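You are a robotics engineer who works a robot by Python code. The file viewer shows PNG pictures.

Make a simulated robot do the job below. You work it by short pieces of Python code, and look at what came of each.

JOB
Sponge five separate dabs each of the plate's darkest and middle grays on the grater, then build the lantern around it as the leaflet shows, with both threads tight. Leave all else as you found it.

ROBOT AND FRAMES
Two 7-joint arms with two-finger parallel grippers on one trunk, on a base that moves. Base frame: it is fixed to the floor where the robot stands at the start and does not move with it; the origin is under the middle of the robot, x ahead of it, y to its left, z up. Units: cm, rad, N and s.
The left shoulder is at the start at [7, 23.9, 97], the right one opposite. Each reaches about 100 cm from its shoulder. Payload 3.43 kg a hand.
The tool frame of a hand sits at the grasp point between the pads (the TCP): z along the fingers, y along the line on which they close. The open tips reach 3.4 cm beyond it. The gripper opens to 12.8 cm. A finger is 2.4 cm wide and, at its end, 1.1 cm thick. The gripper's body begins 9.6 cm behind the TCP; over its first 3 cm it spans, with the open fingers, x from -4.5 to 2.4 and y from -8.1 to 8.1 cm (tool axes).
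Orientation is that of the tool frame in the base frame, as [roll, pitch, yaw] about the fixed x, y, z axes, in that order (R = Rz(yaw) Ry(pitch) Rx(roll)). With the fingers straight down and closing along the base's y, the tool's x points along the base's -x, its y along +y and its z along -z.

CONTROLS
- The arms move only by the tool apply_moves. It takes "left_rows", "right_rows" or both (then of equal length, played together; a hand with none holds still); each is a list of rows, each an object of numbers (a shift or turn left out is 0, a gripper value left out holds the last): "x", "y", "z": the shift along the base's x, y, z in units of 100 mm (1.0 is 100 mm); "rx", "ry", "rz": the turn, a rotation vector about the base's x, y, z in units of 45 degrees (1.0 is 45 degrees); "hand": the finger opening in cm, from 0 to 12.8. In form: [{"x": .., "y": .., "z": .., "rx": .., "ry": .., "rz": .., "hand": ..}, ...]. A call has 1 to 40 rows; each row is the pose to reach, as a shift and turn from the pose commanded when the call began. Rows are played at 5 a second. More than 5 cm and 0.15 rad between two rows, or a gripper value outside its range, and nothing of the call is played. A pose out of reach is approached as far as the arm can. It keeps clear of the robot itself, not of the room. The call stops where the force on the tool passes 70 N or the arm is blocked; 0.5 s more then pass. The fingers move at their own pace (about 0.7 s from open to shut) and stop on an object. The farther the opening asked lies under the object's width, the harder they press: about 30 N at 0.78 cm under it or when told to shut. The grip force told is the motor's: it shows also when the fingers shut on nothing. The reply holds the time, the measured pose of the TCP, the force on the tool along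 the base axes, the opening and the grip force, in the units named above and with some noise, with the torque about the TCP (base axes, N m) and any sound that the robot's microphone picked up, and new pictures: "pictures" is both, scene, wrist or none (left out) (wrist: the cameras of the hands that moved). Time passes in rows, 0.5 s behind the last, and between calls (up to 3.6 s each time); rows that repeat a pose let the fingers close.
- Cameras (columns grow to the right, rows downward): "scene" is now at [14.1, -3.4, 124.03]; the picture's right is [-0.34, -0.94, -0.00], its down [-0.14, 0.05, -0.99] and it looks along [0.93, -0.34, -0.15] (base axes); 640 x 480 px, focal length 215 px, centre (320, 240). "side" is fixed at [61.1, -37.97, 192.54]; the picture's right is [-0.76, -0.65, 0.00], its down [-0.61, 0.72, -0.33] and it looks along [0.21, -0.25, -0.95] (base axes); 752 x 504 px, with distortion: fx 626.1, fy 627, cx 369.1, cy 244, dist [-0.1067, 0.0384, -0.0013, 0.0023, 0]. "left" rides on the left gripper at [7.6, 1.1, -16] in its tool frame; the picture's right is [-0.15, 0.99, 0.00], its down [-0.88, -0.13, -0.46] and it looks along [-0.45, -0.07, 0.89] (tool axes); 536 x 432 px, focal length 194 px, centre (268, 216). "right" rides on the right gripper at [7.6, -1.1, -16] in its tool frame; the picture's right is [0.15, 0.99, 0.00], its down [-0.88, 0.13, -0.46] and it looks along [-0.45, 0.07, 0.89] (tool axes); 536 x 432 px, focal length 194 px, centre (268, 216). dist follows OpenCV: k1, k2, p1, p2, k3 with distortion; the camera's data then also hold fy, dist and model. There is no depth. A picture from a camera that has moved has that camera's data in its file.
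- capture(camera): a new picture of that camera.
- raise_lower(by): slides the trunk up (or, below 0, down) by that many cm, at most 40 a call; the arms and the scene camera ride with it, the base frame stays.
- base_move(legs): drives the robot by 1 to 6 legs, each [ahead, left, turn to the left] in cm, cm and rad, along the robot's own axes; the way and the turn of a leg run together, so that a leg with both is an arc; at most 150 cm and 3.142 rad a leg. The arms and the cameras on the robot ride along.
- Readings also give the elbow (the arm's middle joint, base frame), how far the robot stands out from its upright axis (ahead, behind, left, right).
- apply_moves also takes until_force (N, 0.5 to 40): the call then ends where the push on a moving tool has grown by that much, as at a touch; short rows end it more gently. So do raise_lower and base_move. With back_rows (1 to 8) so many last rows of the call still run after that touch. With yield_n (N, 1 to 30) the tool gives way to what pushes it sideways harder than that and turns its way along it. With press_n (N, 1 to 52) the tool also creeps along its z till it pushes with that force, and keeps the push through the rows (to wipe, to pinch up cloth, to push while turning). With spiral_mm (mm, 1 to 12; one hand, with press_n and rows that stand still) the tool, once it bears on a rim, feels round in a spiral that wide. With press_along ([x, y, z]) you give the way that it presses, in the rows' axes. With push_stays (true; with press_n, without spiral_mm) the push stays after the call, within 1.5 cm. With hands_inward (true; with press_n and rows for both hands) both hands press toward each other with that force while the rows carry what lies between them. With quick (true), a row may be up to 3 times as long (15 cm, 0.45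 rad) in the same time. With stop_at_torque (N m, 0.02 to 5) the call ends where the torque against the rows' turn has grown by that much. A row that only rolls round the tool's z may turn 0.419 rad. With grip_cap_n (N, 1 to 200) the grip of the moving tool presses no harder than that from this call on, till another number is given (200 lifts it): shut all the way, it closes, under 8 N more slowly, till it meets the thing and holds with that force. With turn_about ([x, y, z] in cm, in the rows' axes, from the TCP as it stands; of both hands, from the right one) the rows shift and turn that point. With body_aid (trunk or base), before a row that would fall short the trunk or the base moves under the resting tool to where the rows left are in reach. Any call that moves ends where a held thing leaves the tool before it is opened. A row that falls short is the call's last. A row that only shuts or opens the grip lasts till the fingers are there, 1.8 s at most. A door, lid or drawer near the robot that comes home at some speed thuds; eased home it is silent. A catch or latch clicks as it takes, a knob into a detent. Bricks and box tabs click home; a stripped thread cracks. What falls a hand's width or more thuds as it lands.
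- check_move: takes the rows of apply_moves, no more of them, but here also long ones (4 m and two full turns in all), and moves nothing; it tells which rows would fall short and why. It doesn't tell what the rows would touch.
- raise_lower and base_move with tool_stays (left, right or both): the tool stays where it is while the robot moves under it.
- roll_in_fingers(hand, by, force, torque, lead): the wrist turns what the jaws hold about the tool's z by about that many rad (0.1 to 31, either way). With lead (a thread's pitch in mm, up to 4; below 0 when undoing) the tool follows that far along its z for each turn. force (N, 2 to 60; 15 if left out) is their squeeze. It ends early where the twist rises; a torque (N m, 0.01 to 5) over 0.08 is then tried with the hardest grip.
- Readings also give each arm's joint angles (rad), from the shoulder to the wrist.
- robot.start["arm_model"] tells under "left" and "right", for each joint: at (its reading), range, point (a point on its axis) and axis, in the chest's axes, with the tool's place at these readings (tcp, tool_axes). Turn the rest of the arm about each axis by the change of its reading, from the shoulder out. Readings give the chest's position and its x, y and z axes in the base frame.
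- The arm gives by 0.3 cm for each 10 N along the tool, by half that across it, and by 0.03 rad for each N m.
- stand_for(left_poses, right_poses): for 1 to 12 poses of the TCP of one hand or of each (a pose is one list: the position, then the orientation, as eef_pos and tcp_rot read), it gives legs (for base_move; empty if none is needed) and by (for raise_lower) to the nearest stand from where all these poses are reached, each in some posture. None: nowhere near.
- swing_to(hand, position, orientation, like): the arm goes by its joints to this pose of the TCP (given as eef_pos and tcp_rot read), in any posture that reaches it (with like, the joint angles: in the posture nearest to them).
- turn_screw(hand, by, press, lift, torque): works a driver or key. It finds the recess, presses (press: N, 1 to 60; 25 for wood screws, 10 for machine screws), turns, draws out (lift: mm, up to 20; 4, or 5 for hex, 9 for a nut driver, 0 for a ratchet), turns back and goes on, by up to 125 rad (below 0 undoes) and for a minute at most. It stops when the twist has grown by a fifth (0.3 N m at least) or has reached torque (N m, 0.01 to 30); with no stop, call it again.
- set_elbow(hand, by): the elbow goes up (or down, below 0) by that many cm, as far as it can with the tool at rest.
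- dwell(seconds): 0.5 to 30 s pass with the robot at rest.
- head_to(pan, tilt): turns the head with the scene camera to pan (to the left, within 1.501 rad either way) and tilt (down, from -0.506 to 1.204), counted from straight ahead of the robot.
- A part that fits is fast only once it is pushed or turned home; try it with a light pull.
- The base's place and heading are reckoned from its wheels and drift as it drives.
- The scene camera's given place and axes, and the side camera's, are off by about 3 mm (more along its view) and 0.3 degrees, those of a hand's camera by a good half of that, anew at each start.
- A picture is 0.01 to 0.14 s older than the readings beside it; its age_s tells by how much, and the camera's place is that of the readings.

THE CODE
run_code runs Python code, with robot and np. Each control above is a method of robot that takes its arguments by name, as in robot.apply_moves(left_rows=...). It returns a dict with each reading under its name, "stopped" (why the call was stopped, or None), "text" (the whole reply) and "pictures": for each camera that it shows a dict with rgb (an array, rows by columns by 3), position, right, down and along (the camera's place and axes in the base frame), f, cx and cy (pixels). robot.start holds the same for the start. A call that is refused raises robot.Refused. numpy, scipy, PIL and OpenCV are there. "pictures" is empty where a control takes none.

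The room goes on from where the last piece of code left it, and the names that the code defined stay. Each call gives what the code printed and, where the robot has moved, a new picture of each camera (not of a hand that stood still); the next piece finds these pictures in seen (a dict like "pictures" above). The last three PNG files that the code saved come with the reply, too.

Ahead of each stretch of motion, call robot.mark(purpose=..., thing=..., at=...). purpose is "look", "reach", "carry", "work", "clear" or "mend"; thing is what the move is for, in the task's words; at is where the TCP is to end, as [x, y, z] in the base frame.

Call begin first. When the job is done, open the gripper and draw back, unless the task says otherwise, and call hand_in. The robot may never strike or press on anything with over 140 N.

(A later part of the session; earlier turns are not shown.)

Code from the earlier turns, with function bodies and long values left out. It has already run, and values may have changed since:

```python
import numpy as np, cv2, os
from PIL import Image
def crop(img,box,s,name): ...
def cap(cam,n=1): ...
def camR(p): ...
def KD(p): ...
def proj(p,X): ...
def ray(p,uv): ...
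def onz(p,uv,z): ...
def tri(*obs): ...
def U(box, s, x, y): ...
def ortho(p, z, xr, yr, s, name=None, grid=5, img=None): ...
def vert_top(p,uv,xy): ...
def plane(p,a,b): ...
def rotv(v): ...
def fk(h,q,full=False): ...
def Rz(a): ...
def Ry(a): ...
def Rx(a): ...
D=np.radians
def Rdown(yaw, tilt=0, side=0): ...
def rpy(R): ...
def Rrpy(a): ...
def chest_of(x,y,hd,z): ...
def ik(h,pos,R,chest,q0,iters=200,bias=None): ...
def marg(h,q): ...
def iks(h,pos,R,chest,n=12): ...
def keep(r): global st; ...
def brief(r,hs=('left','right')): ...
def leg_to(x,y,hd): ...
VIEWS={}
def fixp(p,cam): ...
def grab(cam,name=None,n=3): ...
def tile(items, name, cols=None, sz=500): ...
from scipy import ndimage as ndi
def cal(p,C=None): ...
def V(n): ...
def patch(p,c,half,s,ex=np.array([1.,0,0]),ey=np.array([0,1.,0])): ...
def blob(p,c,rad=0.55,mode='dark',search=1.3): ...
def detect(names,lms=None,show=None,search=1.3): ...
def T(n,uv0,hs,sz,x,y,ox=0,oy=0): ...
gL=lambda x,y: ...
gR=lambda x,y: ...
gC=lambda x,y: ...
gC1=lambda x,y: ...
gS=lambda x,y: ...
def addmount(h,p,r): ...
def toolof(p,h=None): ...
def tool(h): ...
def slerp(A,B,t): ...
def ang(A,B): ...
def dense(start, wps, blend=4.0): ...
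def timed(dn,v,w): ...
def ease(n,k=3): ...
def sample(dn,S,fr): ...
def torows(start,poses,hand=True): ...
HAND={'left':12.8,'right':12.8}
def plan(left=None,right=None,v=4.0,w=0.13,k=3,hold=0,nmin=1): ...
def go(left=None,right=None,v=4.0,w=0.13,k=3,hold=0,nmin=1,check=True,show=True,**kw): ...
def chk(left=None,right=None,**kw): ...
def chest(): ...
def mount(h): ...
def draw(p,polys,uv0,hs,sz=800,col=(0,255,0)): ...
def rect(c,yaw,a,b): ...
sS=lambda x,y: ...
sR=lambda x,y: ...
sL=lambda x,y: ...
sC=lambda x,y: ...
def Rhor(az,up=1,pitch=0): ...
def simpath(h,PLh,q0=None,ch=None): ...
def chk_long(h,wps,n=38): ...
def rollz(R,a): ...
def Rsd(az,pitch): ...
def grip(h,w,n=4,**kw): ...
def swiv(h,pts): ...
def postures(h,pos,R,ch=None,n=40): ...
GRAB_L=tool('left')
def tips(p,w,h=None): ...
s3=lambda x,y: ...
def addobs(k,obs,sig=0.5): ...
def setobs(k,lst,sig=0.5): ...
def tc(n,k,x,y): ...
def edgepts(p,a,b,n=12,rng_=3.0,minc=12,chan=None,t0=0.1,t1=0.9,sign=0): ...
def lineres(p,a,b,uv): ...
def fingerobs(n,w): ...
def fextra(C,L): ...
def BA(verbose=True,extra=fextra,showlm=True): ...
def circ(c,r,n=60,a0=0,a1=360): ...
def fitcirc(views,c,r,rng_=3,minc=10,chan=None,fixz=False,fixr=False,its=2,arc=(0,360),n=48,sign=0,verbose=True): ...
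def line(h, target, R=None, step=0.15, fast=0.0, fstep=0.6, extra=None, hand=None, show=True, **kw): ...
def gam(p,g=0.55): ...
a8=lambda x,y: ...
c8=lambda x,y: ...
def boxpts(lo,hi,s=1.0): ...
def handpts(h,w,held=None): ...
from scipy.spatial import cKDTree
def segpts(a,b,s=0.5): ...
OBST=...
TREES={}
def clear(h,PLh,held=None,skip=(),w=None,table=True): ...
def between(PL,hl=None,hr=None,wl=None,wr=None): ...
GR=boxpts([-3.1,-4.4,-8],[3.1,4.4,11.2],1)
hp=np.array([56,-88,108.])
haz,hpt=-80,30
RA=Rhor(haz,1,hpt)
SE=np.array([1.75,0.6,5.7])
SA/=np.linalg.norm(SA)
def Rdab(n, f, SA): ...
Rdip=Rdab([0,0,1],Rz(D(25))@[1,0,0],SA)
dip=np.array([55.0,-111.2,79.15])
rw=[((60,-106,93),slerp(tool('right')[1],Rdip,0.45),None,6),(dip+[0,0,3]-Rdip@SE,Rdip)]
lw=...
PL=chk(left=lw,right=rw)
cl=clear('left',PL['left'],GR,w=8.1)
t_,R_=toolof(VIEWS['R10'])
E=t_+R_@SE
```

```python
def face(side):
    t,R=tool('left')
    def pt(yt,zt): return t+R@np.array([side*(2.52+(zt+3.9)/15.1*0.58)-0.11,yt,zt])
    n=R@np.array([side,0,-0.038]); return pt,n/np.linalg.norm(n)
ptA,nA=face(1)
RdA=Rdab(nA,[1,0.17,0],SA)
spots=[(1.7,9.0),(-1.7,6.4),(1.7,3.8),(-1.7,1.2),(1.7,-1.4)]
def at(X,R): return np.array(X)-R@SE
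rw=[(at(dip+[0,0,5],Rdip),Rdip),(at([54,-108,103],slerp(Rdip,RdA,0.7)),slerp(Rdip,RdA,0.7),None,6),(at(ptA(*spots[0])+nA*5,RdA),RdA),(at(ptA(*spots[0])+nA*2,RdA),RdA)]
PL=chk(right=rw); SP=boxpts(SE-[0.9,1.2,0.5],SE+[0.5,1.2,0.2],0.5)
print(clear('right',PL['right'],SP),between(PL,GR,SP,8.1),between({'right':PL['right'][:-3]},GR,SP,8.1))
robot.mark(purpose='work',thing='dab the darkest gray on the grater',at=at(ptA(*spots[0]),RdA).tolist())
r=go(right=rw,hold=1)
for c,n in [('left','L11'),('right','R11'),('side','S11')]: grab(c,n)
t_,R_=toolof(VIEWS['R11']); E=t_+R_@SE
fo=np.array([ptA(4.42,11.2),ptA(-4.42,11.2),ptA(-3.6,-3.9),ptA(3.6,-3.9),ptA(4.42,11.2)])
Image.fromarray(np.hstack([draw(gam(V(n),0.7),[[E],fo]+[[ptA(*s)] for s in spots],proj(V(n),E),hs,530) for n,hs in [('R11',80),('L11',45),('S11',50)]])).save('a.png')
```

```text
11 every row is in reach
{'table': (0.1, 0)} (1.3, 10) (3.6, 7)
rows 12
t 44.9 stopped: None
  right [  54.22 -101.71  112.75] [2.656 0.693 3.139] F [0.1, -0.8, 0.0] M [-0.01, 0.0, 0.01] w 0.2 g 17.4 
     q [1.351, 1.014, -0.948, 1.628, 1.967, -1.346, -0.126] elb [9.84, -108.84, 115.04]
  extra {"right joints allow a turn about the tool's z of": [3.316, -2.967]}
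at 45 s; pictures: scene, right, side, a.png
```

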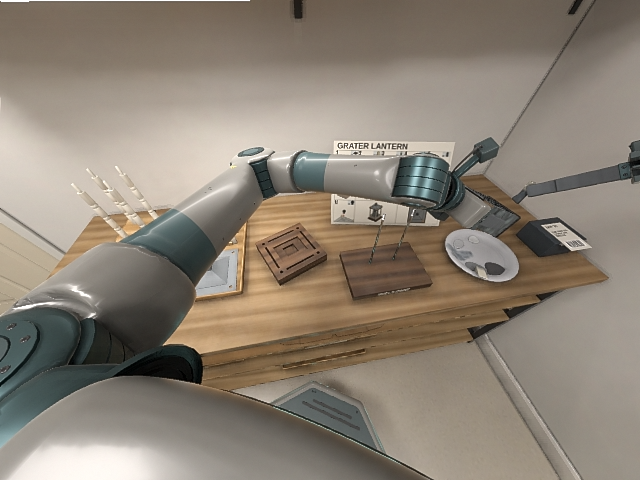

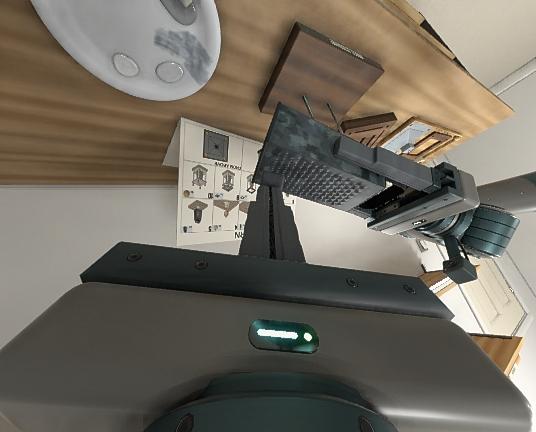

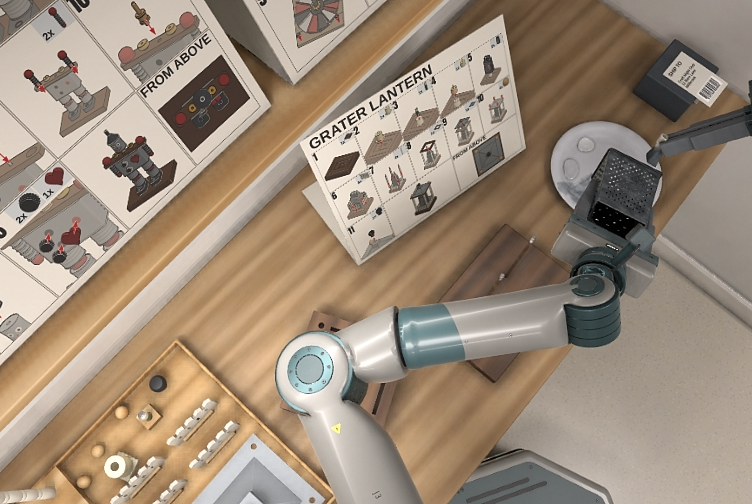

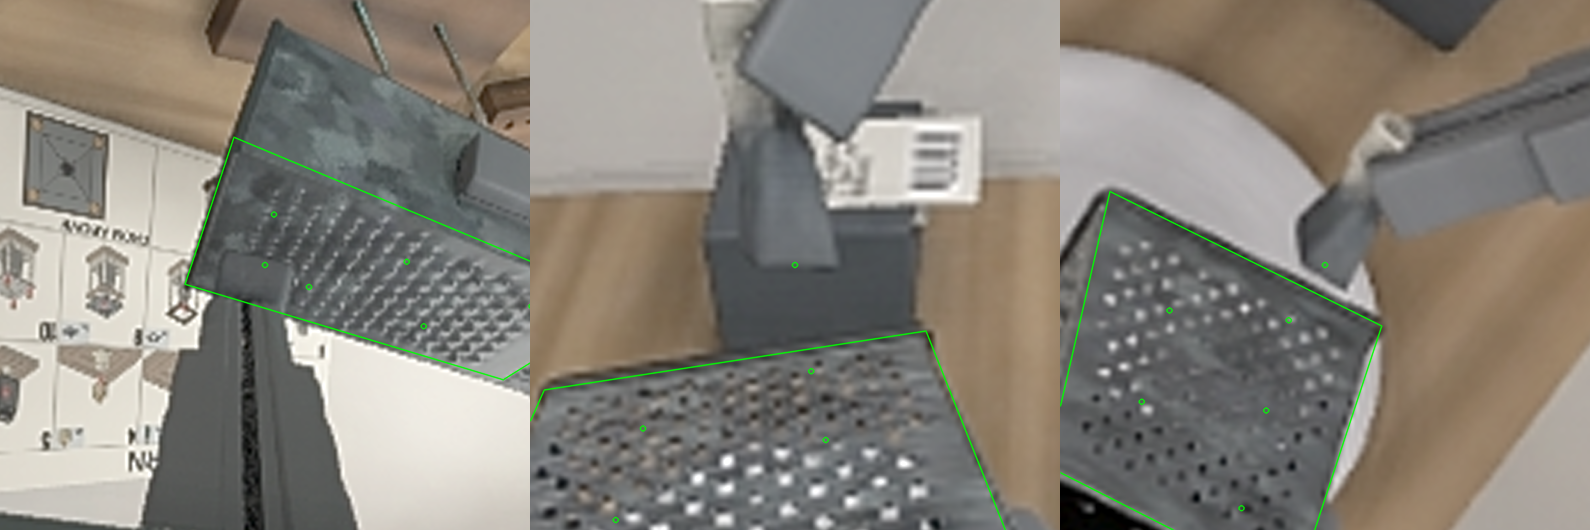

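```python
def faceimg(n,side=1,s=30,ln=None):
    p=V(n); t,R=toolof(VIEWS[ln or 'L'+n[1:]])
    zt=np.arange(-4.5,12,1/s); yt=np.arange(-5,5,1/s); Z,Y=np.meshgrid(zt,yt,indexing='ij')
    W=t+np.stack([side*(2.52+(Z+3.9)/15.1*0.58)-0.11,Y,Z],-1)@R.T
    uv=proj(p,W).astype(np.float32); return cv2.remap(p['rgb'],uv[...,0],uv[...,1],cv2.INTER_CUBIC)
def dabrows(h,P0,n,R,depth=0.7,hold=2):
    p,Rc=tool(h); top=at(P0+n*2,R); bot=at(P0-n*depth,R)
    poses=[(top+(bot-top)*f,R,0) for f in (0.3,0.6,0.82,1.0)]+[(bot,R,0)]*hold
    return torows((p,Rc),poses,False)
r=keep(robot.apply_moves(right_rows=dabrows('right',ptA(*spots[0]),nA,RdA))); brief(r)
for c,n in [('left','L12'),('right','R12'),('side','S12')]: grab(c,n)
t_,R_=toolof(VIEWS['R12']); E=t_+R_@SE; print((E-ptA(*spots[0]))@nA)
Image.fromarray(np.hstack([draw(gam(V(n),0.7),[[E]],proj(V(n),E),hs,530) for n,hs in [('R12',45),('L12',45),('S12',30)]])).save('a.png')
r=go(right=[(at(ptA(*spots[0])+nA*2.6,RdA),RdA,None,1.2),(at(ptA(*spots[1])+nA*2,RdA),RdA)],v=1.6,k=2)
for c,n in [('left','L13'),('right','R13'),('side','S13')]: grab(c,n)
Image.fromarray((255*(np.hstack([faceimg(n) for n in ['S9','S13','L9','L13','R13']])/255.)**0.7).astype(np.uint8)).save('b.png')
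```

```text
t 46.2 stopped: None
  left [ 55.83 -88.11 107.95] [ 3.137 -1.04  -1.39 ] F [-0.3, -0.1, -2.0] M [0.12, 0.01, -0.02] w 8.1 g 29.9 
     q [1.396, 0.237, -1.351, 2.039, -2.501, 1.185, 1.016] elb [72.09, -41.9, 112.6]
  right [  53.99 -100.66  110.14] [2.66  0.695 3.141] F [-0.3, -0.7, 0.3] M [-0.02, -0.02, 0.0] w 0.2 g 16.6 
     q [1.288, 1.037, -0.955, 1.688, 1.95, -1.281, -0.127] elb [8.64, -108.59, 114.14]
  extra {"right joints allow a turn about the tool's z of": [3.316, -2.967], 'left_mean force': [-0.3, 0.41, -2.1], 'right_mean force': [-0.13, -0.5, 0.56]}
-0.6989492585565046
rows 6
t 47.9 stopped: None
  right [ 56.87 -98.79 113.97] [2.66  0.693 3.141] F [0.9, -0.1, -0.2] M [-0.02, 0.01, 0.0] w 0.2 g 16.7 
     q [1.368, 0.948, -0.951, 1.648, 1.918, -1.33, -0.044] elb [12.59, -108.6, 115.74]
  extra {"right joints allow a turn about the tool's z of": [3.142, -2.967]}
at 48 s; pictures: scene, right, side, a.png, b.png
```

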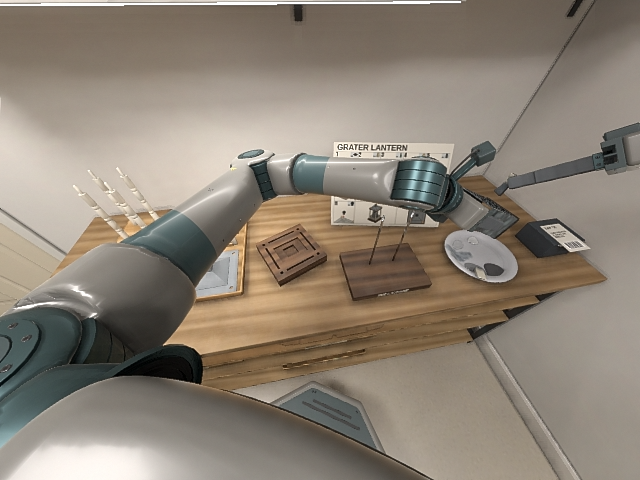

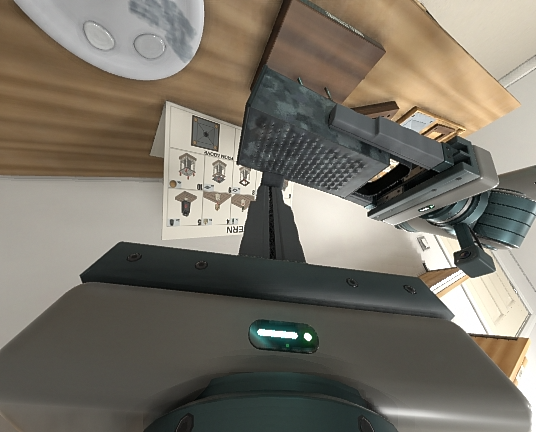

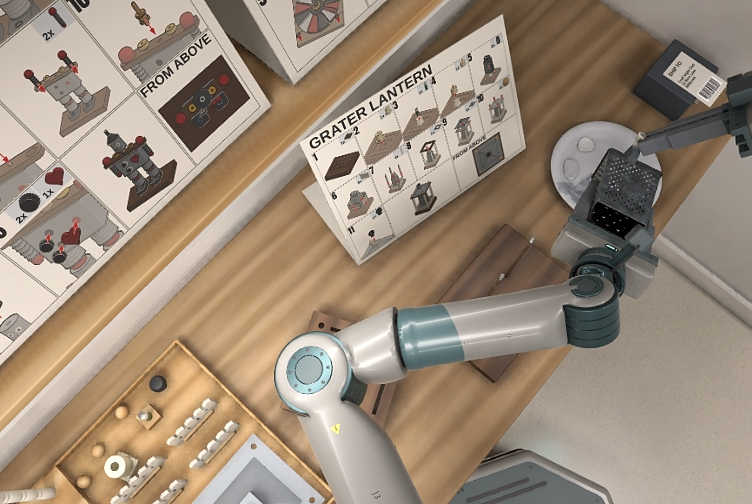

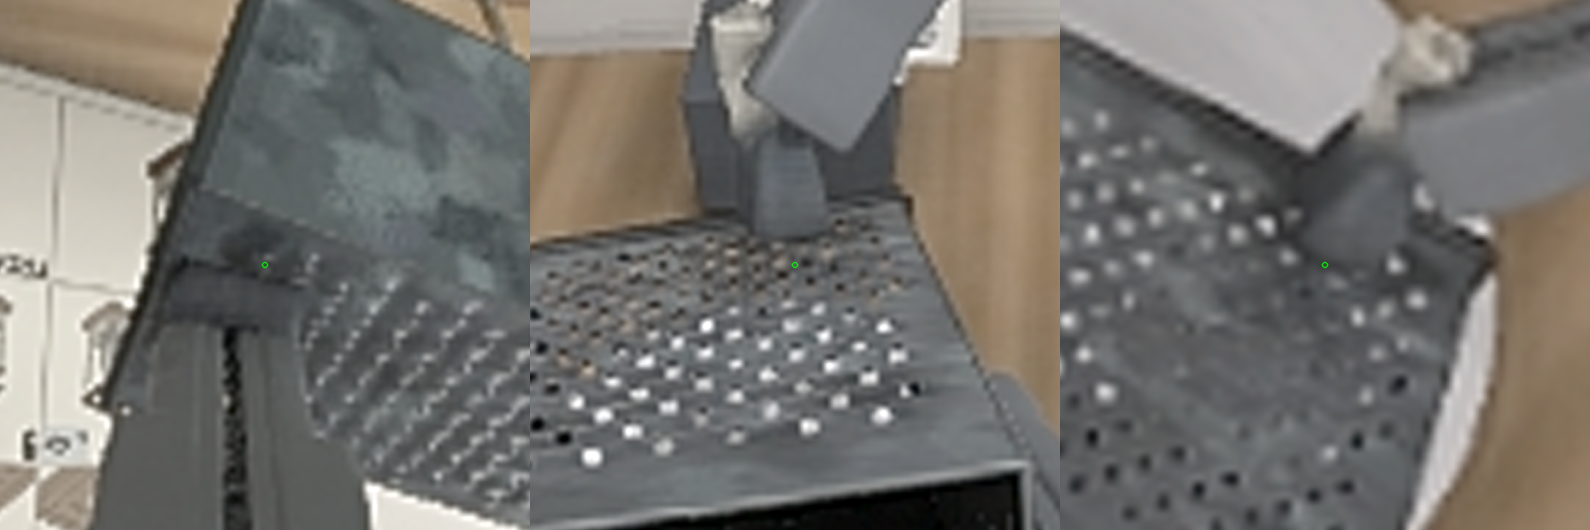

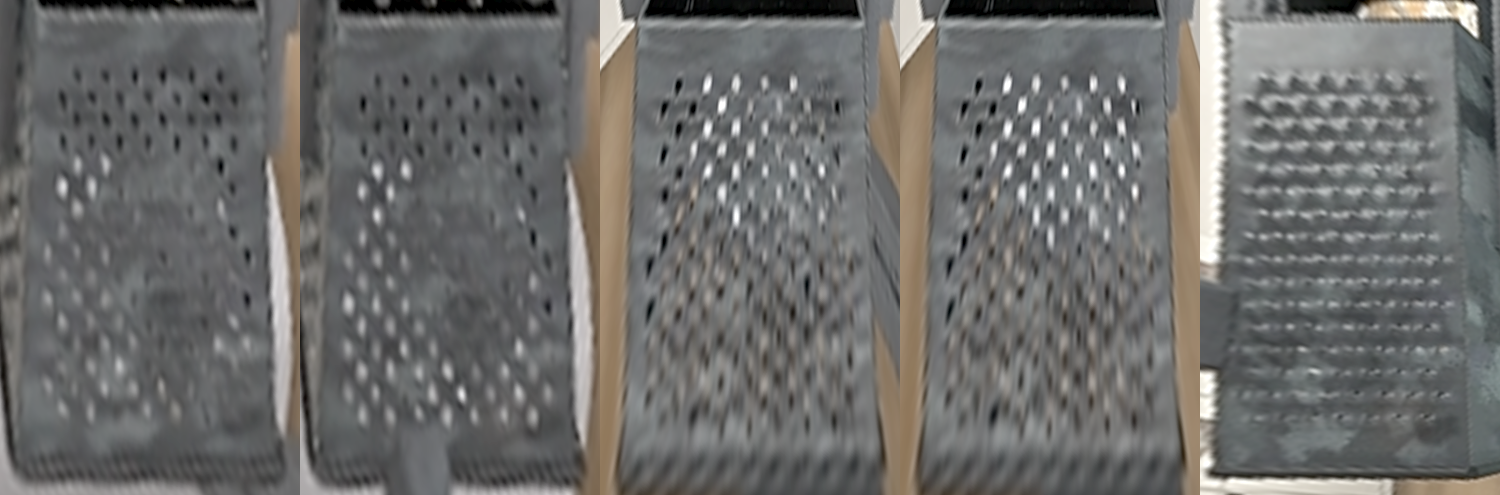

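```python
def enh(im,lo=40,hi=130): return np.clip((im.astype(np.float32)-lo)*255/(hi-lo),0,255).astype(np.uint8)
def fcrop(n,z0=4,z1=12,s=45,side=1): 
    im=faceimg(n,side,s); return im[int((z0+4.5)*s):int((z1+4.5)*s)]
row1=np.hstack([enh(fcrop(n),30,120) for n in ['S9','S11','S13']]); row2=np.hstack([enh(fcrop(n),30,120) for n in ['L9','L11','L13']]); row3=np.hstack([enh(fcrop(n),20,110) for n in ['R11','R12','R13']])
Image.fromarray(np.vstack([row1,row2,row3])).save('a.png')
```

```text
at 48 s; pictures: a.png
```

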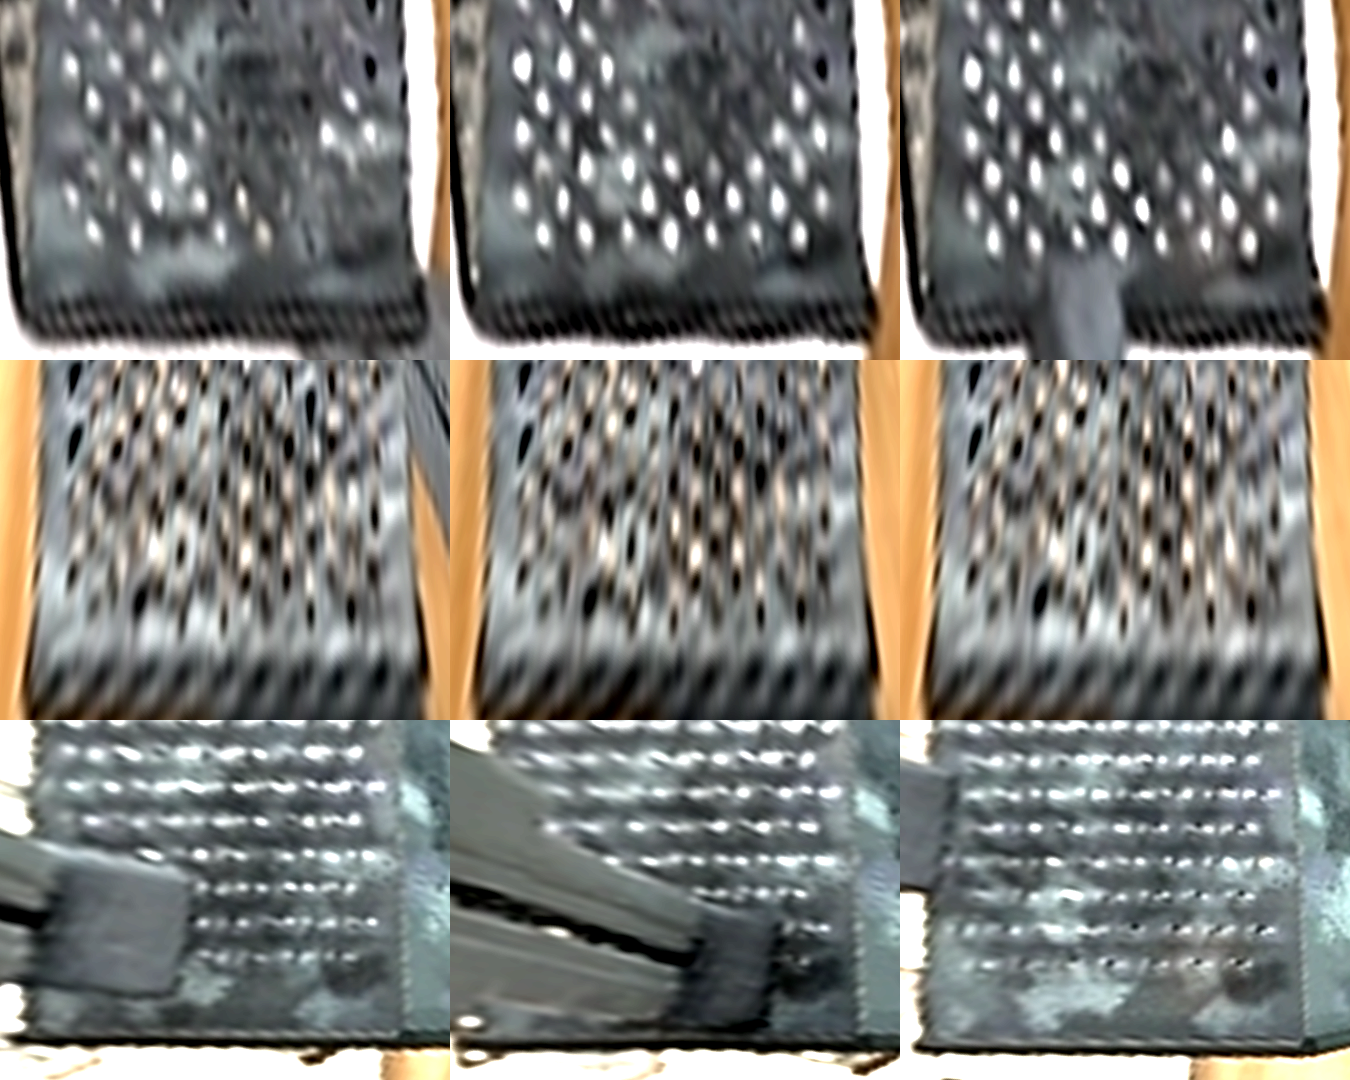

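```python
def warm(n,side=1,s=30,sig=3,ln=None):
    im=faceimg(n,side,s,ln).astype(np.float32); w=(im[...,0]-0.5*(im[...,1]+im[...,2])); return ndi.gaussian_filter(w,sig),ndi.gaussian_filter(im.mean(2),sig)
def cm(a,lo,hi): return cv2.applyColorMap(np.clip((a-lo)*255/(hi-lo),0,255).astype(np.uint8),cv2.COLORMAP_JET)[...,::-1]
row=[cm(warm(n)[0],-10,6) for n in ['R11','R13','S11','S13']]+[cm(warm('S13')[0]-warm('S11')[0],-8,8)]
row2=[cm(warm(n)[1],30,110) for n in ['R11','R13','S11','S13']]+[cm(warm('S13')[1]-warm('S11')[1],-25,25)]
Image.fromarray(np.vstack([np.hstack(row),np.hstack(row2)])).save('a.png')
tile([({'rgb':enh(VIEWS[n]['rgb'],20,120)},proj(V(n),ptA(*spots[0])),22) for n in ['R11','R13']],'b.png',2,700)
for n,X in [('R8',[54.4,-111.3,79.3]),('R8',[57,-106,79.3]),('S0',[54.4,-111.3,79.3]),('S0',[57.3,-105.5,79.3])]:
    u=proj(V(n),X).astype(int); print(n,VIEWS[n]['rgb'][u[1]-1:u[1]+2,u[0]-1:u[0]+2].mean((0,1)))
```

```text
R8 [86.    85.333 85.556]
R8 [131.111 133.    132.   ]
S0 [86.667 83.556 84.778]
S0 [137.333 136.333 137.556]
at 48 s; pictures: a.png, b.png
```

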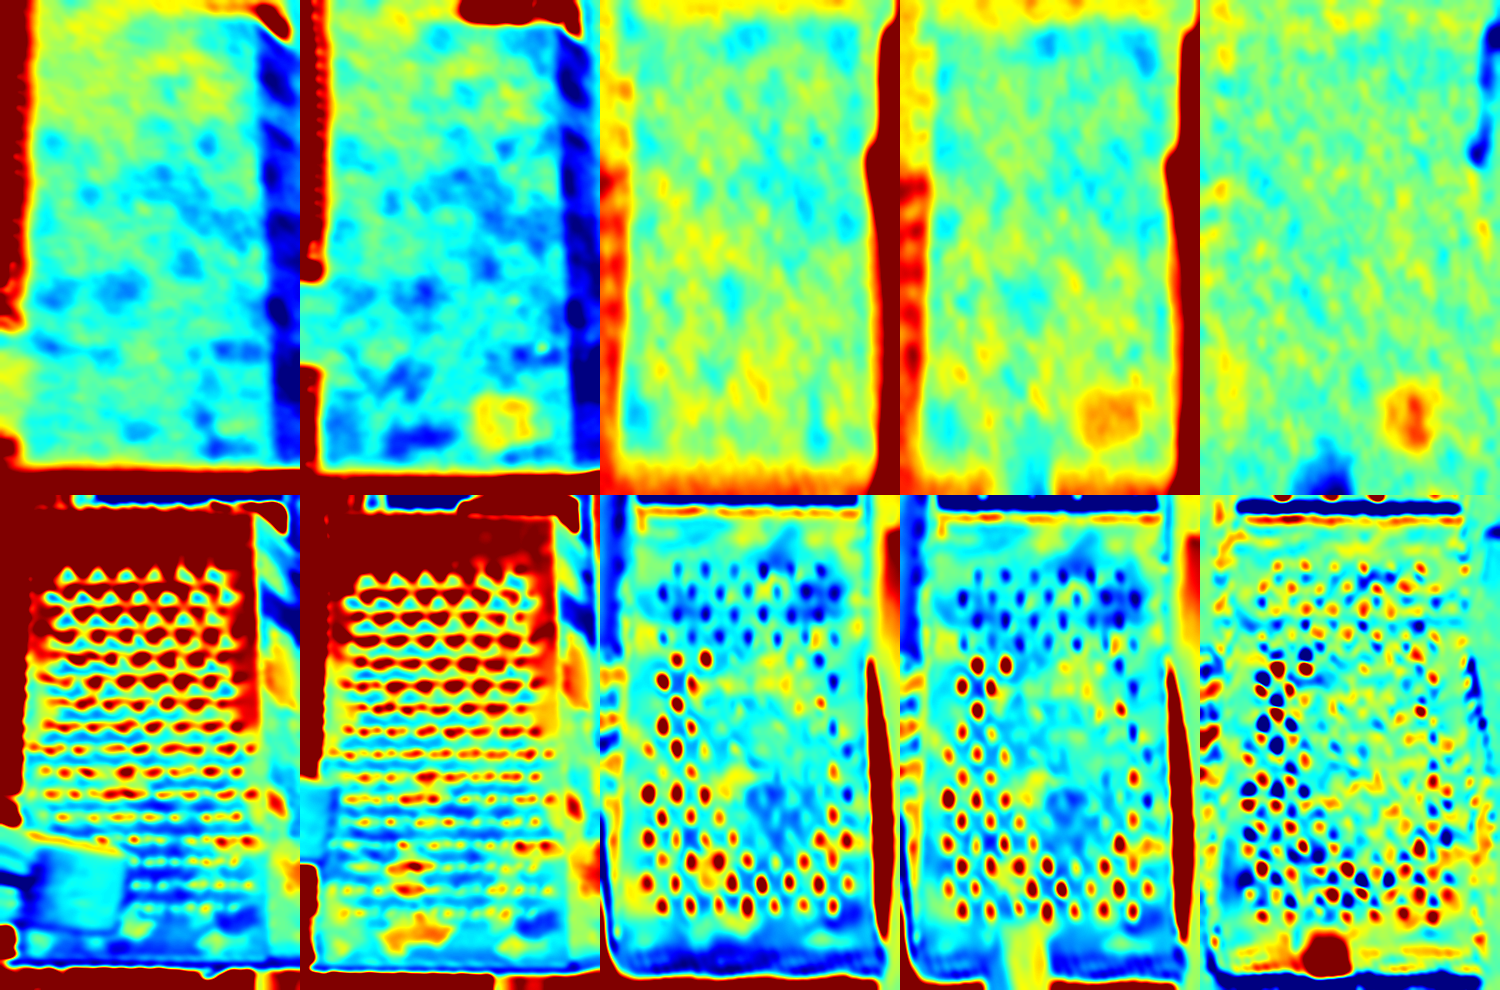

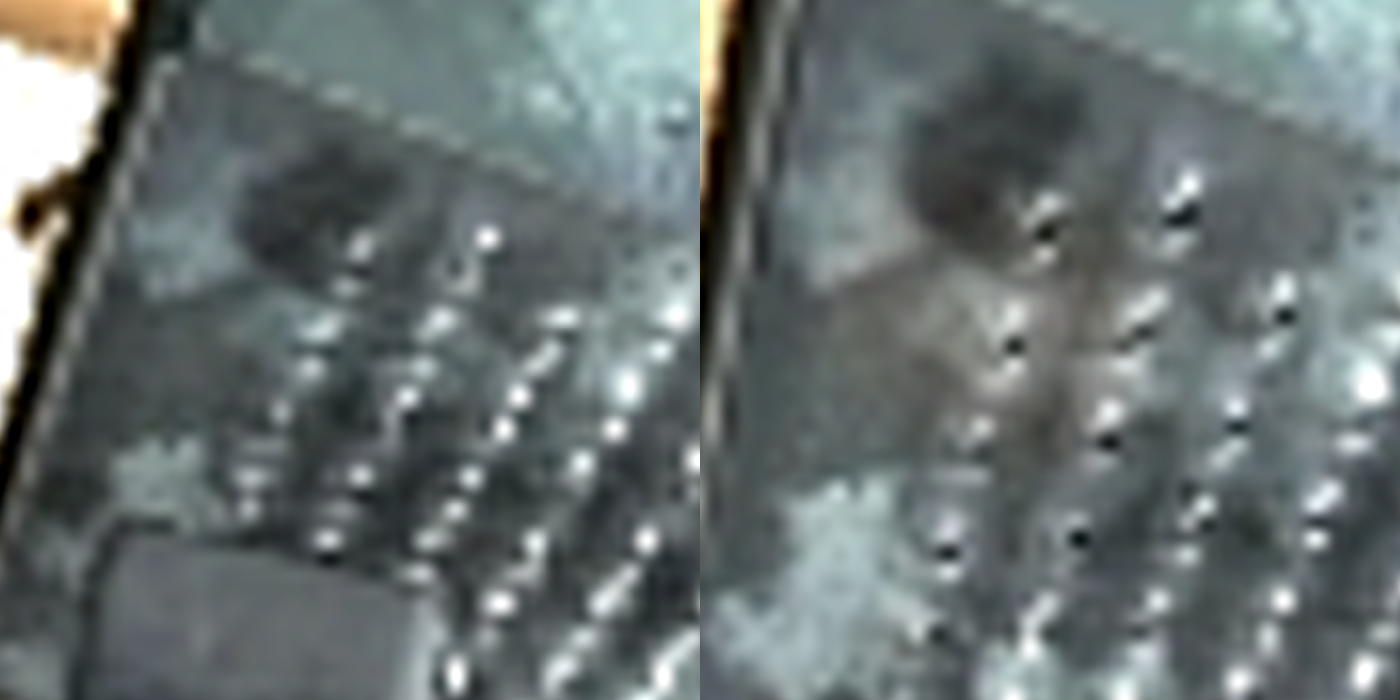

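```python
def dab_next(pt,n,R,cur,nxt,depth=0.7,tail=None):
    p,Rc=tool('right'); P0=pt(*cur); bot=at(P0-n*depth,R)
    poses=[(p+(bot-p)*f,slerp(Rc,R,1),0) for f in (0.3,0.6,0.82,1.0)]+[(bot,R,0)]*2
    s=(bot,R,0); wps=[(at(P0+n*2.6,R),R,None,1.2),(at(pt(*nxt)+n*2,R),R)] if tail is None else tail
    dn=dense(s,wps); S=timed(dn,1.6 if tail is None else 3.5,0.13); k=2 if tail is None else 3; m=1
    while ease(m,k)[1]<S[-1]: m+=1
    poses+=sample(dn,S,ease(m,k)[0])
    r=keep(robot.apply_moves(right_rows=torows((p,Rc),poses,False))); brief(r,['right']); return r
ptA,nA=face(1)
r=dab_next(ptA,nA,RdA,spots[1],spots[2])
for c,n in [('left','L14'),('right','R14'),('side','S14')]: grab(c,n,5)
row=[cm(warm(n)[0],-10,6) for n in ['R13','R14','S13','S14']]+[cm(warm('S14')[0]-warm('S11')[0],-8,8)]
Image.fromarray(np.hstack(row)).save('a.png')
```

```text
t 50.7 stopped: None
  right [ 53.52 -97.08 115.14] [2.644 0.687 3.138] F [0.7, -0.6, -0.2] M [0.0, 0.01, 0.0] w 0.2 g 17.2 
     q [1.379, 1.019, -0.942, 1.759, 1.965, -1.323, 0.014] elb [9.9, -108.97, 116.45]
  extra {"right joints allow a turn about the tool's z of": [3.142, -2.967]}
at 51 s; pictures: scene, right, side, a.png
```

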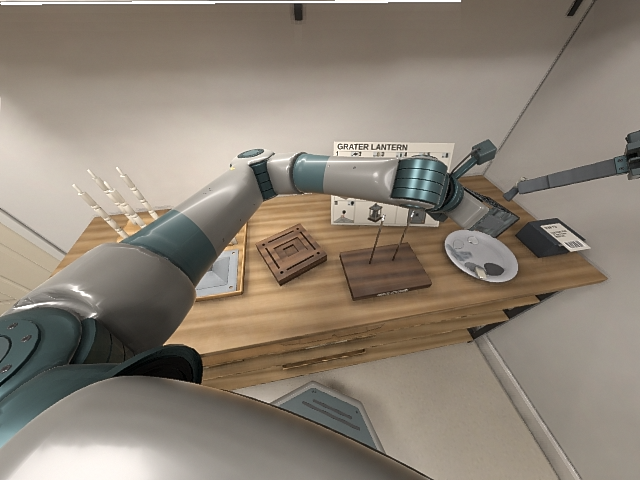

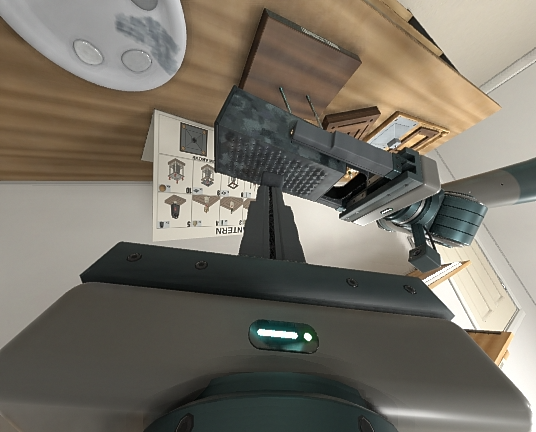

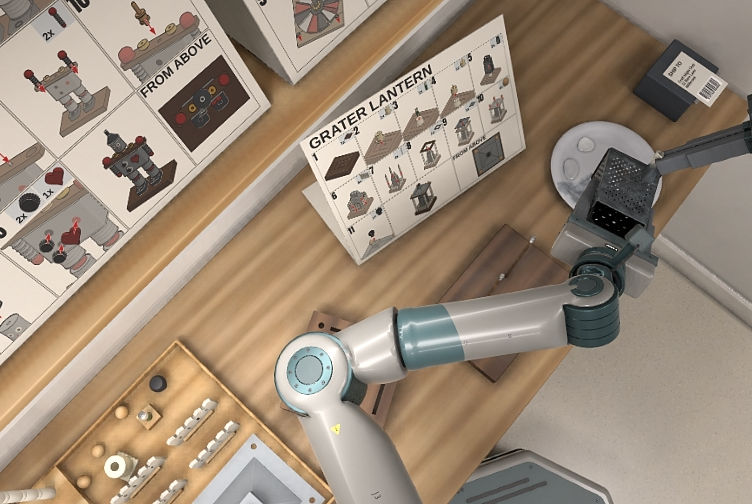

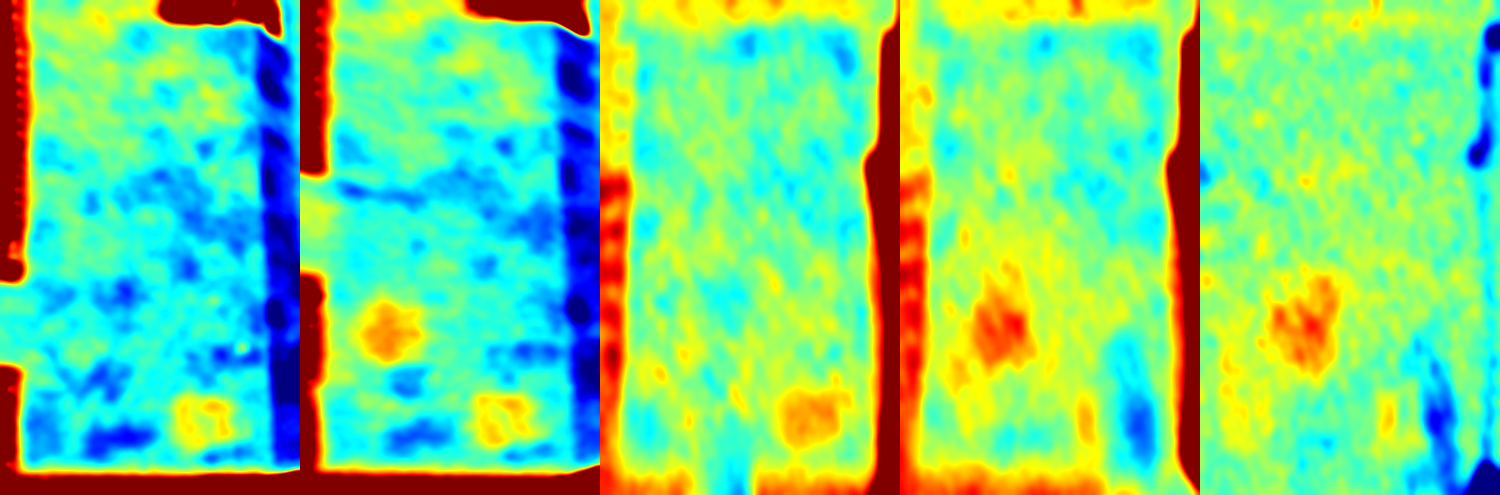

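```python
ptA,nA=face(1)
r=dab_next(ptA,nA,RdA,spots[2],spots[3])
for c,n in [('left','L15'),('right','R15'),('side','S15')]: grab(c,n,5)
row=[cm(warm(n)[0],-10,6) for n in ['R14','R15','S14','S15']]+[cm(warm('S15')[0]-warm('S11')[0],-8,8)]
Image.fromarray(np.hstack(row)).save('a.png')
```

```text
t 53.5 stopped: None
  right [ 56.4  -94.21 116.2 ] [ 2.655  0.693 -3.139] F [-0.9, -0.1, 0.1] M [-0.01, 0.03, 0.01] w 0.2 g 17.3 
     q [1.433, 0.949, -0.981, 1.77, 1.922, -1.3, 0.094] elb [12.87, -108.17, 116.98]
  extra {"right joints allow a turn about the tool's z of": [2.967, -3.142]}
at 53 s; pictures: scene, right, side, a.png
```

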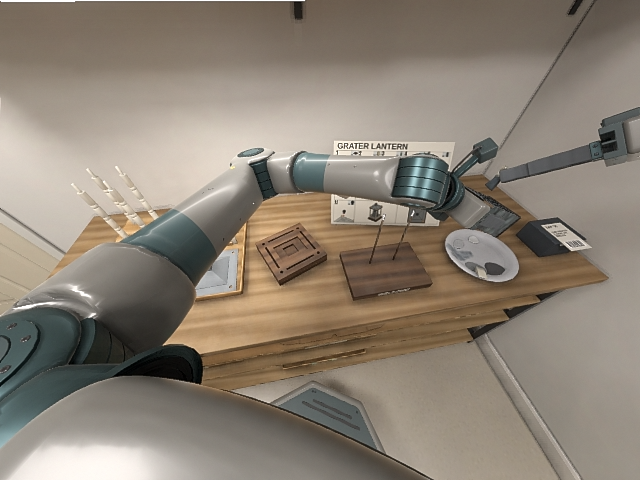

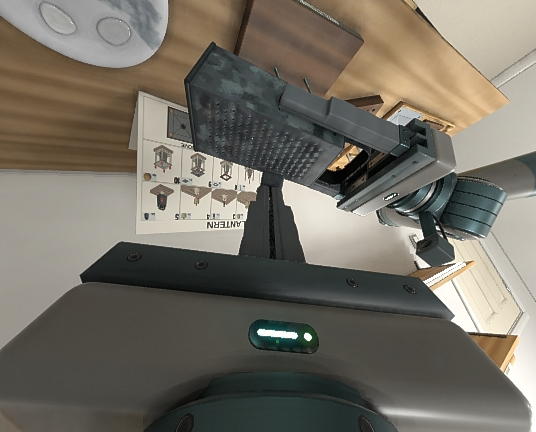

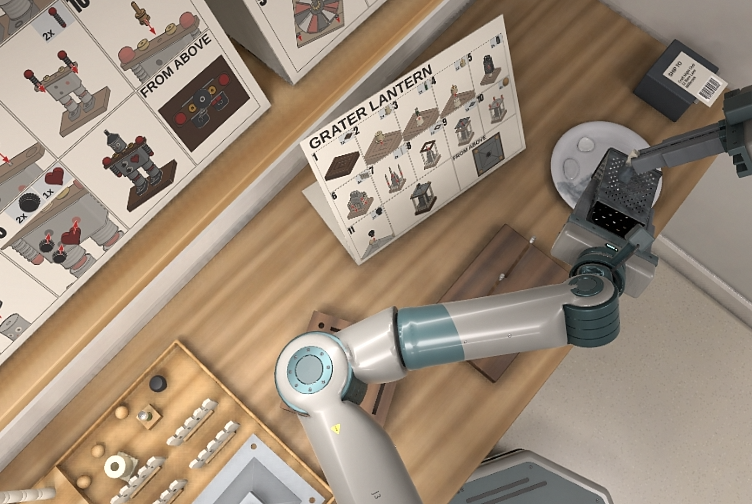

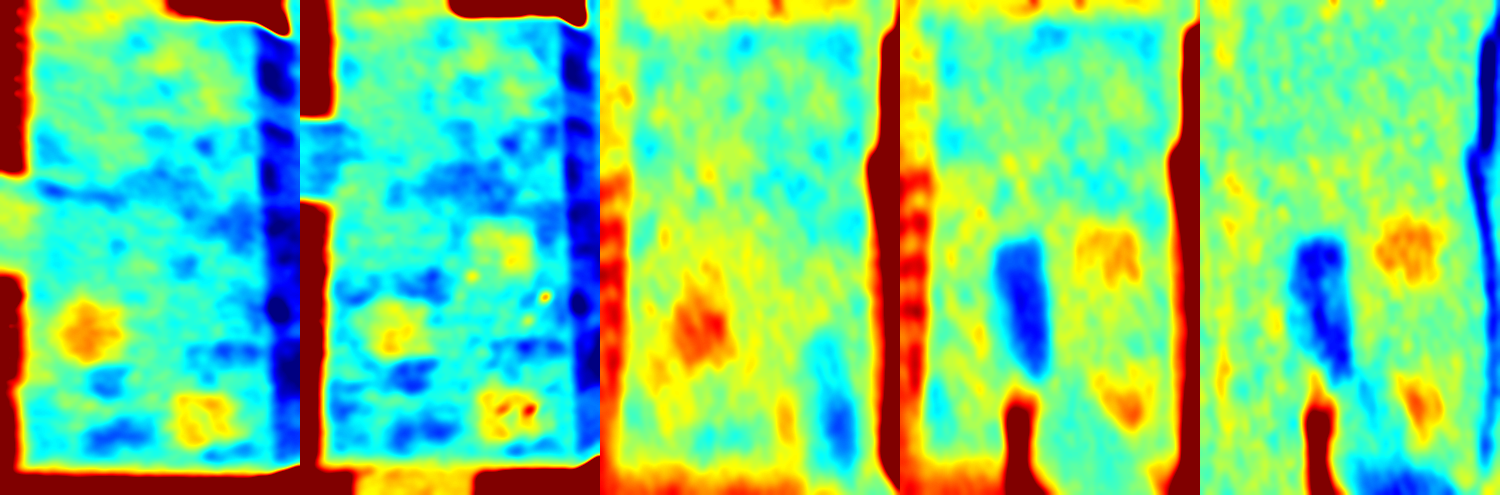

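```python
def seq(h,segs,**kw):
    # segs: list of (waypoints, v, k) or an int (rows to hold); one flowing call
    p,Rc=tool(h); cur=(p,Rc,HAND[h]); poses=[]; usehand=False
    for sg in segs:
        if isinstance(sg,int): poses+=[cur]*sg; continue
        wps,v,k=sg[:3]; w=sg[3] if len(sg)>3 else 0.13; usehand|=any(len(x)>2 and x[2] is not None for x in wps)
        dn=dense(cur,wps); S=timed(dn,v,w); m=1
        while ease(m,k)[1]<S[-1]-1e-6: m+=1
        poses+=sample(dn,S,ease(m,k)[0]); cur=poses[-1]
    return torows((p,Rc),poses,usehand),poses
def run(h,segs,show=True,check=True,**kw):
    rows,poses=seq(h,segs)
    if len(rows)>40: raise Exception('rows %d'%len(rows))
    if check:
        c=robot.check_move(**{h+'_rows':rows})
        if 'every row is in reach' not in c['text']: raise Exception(c['text'])
    r=keep(robot.apply_moves(**{h+'_rows':rows},**kw))
    if 'hand' in rows[-1]: HAND[h]=rows[-1]['hand']
    if show: print('rows',len(rows)); brief(r,[h]); print('   tool',tool(h)[0])
    return r
def reload_segs(pt,n,R,frm,to,dip,Rdip,depth=0.5):
    Rm=slerp(Rdip,R,0.7); via=np.array([54,-108.5,104])
    out=[(at(pt(*frm)+n*4.5,R),R),(at(via,Rm),Rm,None,6),(at(dip+[0,0,5],Rdip),Rdip),(at(dip+[0,0,1.5],Rdip),Rdip)]
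    back=[(at(dip+[0,0,5],Rdip),Rdip),(at(via,Rm),Rm,None,6),(at(pt(*to)+n*5,R),R),(at(pt(*to)+n*2,R),R)]
    return [(out,4,3),([(at(dip-[0,0,depth],Rdip),Rdip)],0.8,1),2,(back,4,3)]
ptA,nA=face(1)
sg=reload_segs(ptA,nA,RdA,spots[3],spots[3],dip,Rdip); rows,poses=seq('right',sg); print(len(rows),between({'right':poses[2:-2]},GR,SP,8.1))
robot.mark(purpose='work',thing='reload the sponge with the darkest gray',at=at(dip,Rdip).tolist())
r=run('right',sg)
robot.mark(purpose='work',thing='dab the darkest gray on the grater',at=at(ptA(*spots[3]),RdA).tolist())
ptA,nA=face(1)
r=dab_next(ptA,nA,RdA,spots[3],spots[4])
for c,n in [('left','L16'),('right','R16'),('side','S16')]: grab(c,n,5)
row=[cm(warm(n)[0],-10,6) for n in ['R15','R16','S15','S16']]+[cm(warm('S16')[0]-warm('S11')[0],-8,8)]
Image.fromarray(np.hstack(row)).save('a.png')
```

```text
32 (2.9, 1)
rows 32
t 60.3 stopped: None
  right [ 56.32 -94.53 116.52] [2.661 0.694 3.14 ] F [0.2, -0.4, -0.2] M [0.0, 0.02, -0.01] w 0.15 g 16.3 
     q [1.421, 0.948, -0.967, 1.768, 1.909, -1.304, 0.096] elb [13.0, -108.69, 117.39]
  extra {"right joints allow a turn about the tool's z of": [2.967, -3.142]}
   tool [ 56.503 -94.544 116.455]
t 63.2 stopped: None
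  right [ 52.66 -92.49 117.43] [ 2.654  0.691 -3.141] F [-0.1, 0.1, -0.5] M [-0.01, -0.03, -0.01] w 0.15 g 16.7 
     q [1.41, 1.011, -0.927, 1.885, 1.936, -1.307, 0.166] elb [10.17, -108.67, 117.04]
  extra {"right joints allow a turn about the tool's z of": [2.967, -3.142]}
at 63 s; pictures: scene, right, side, a.png
```

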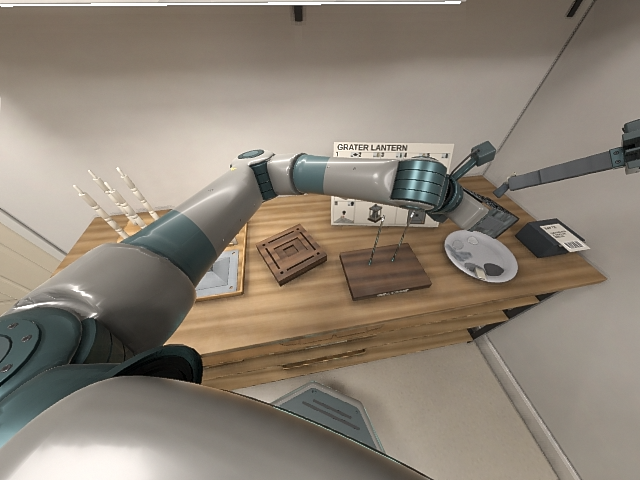

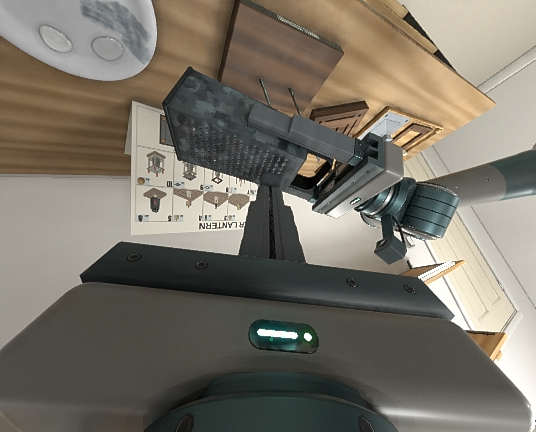

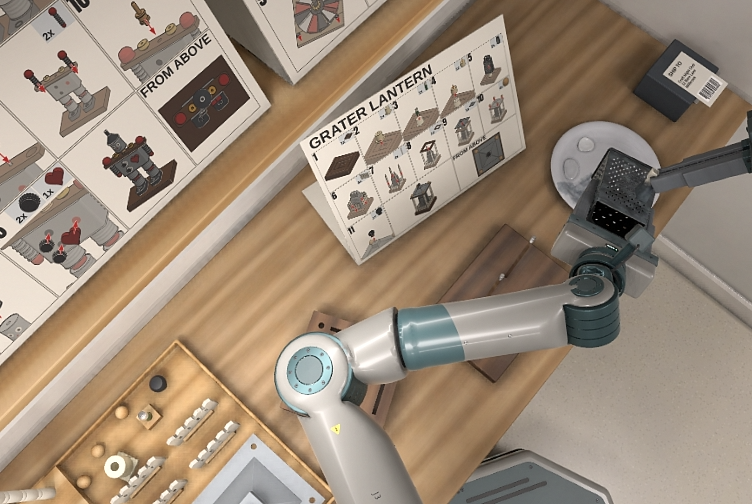

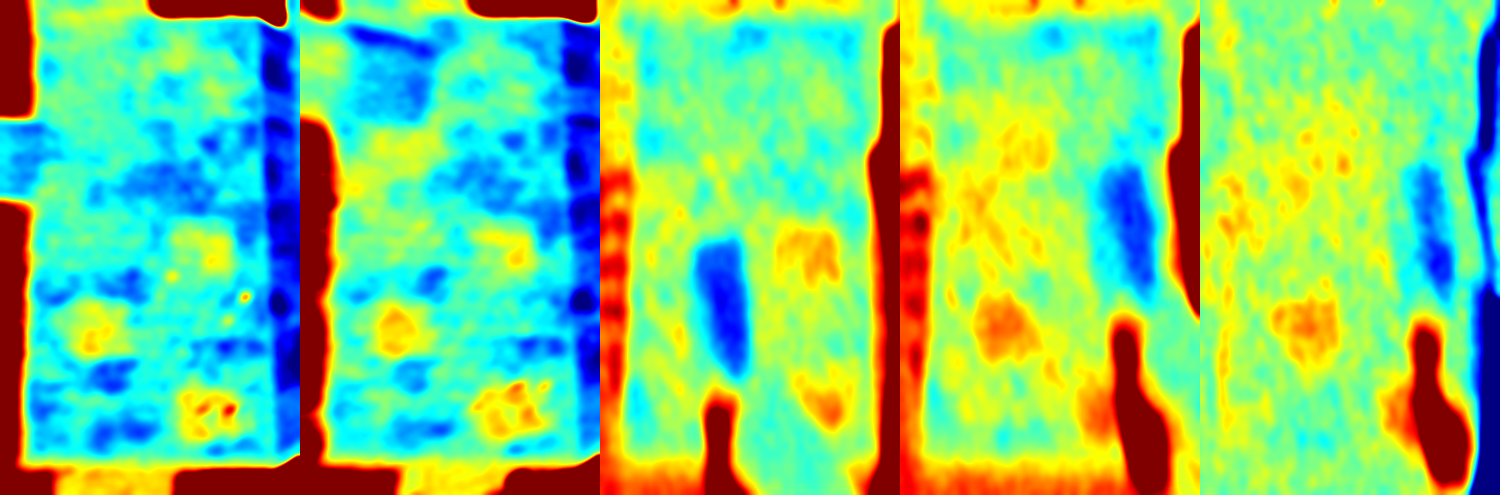

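```python
ims=[]
for n in ['L11','L15','L16','R11','R15','R16']:
    t_,R_=toolof(VIEWS['R'+n[1:]]); E=t_+R_@SE
    ims.append(draw(gam(V(n),0.7),[[E]],proj(V(n),E),50 if n[0]=='L' else 30,500))
Image.fromarray(np.vstack([np.hstack(ims[:3]),np.hstack(ims[3:])])).save('a.png')
Image.fromarray(np.hstack([enh(fcrop(n,-4.5,6,40),30,130) for n in ['R14','R15','R16','L15']]+[]) ).save('b.png')
row=[cm(warm('L16')[0]-warm('L15')[0],-8,8),cm(warm('R16')[0]-warm('R14')[0],-8,8),cm(warm('R16')[1]-warm('R14')[1],-30,30),cm(warm('S16')[0]-warm('S14')[0],-8,8),cm(warm('S16',sig=6)[1]-warm('S14',sig=6)[1],-15,15)]
Image.fromarray(np.hstack(row)).save('c.png')
```

```text
at 63 s; pictures: a.png, b.png, c.png
```

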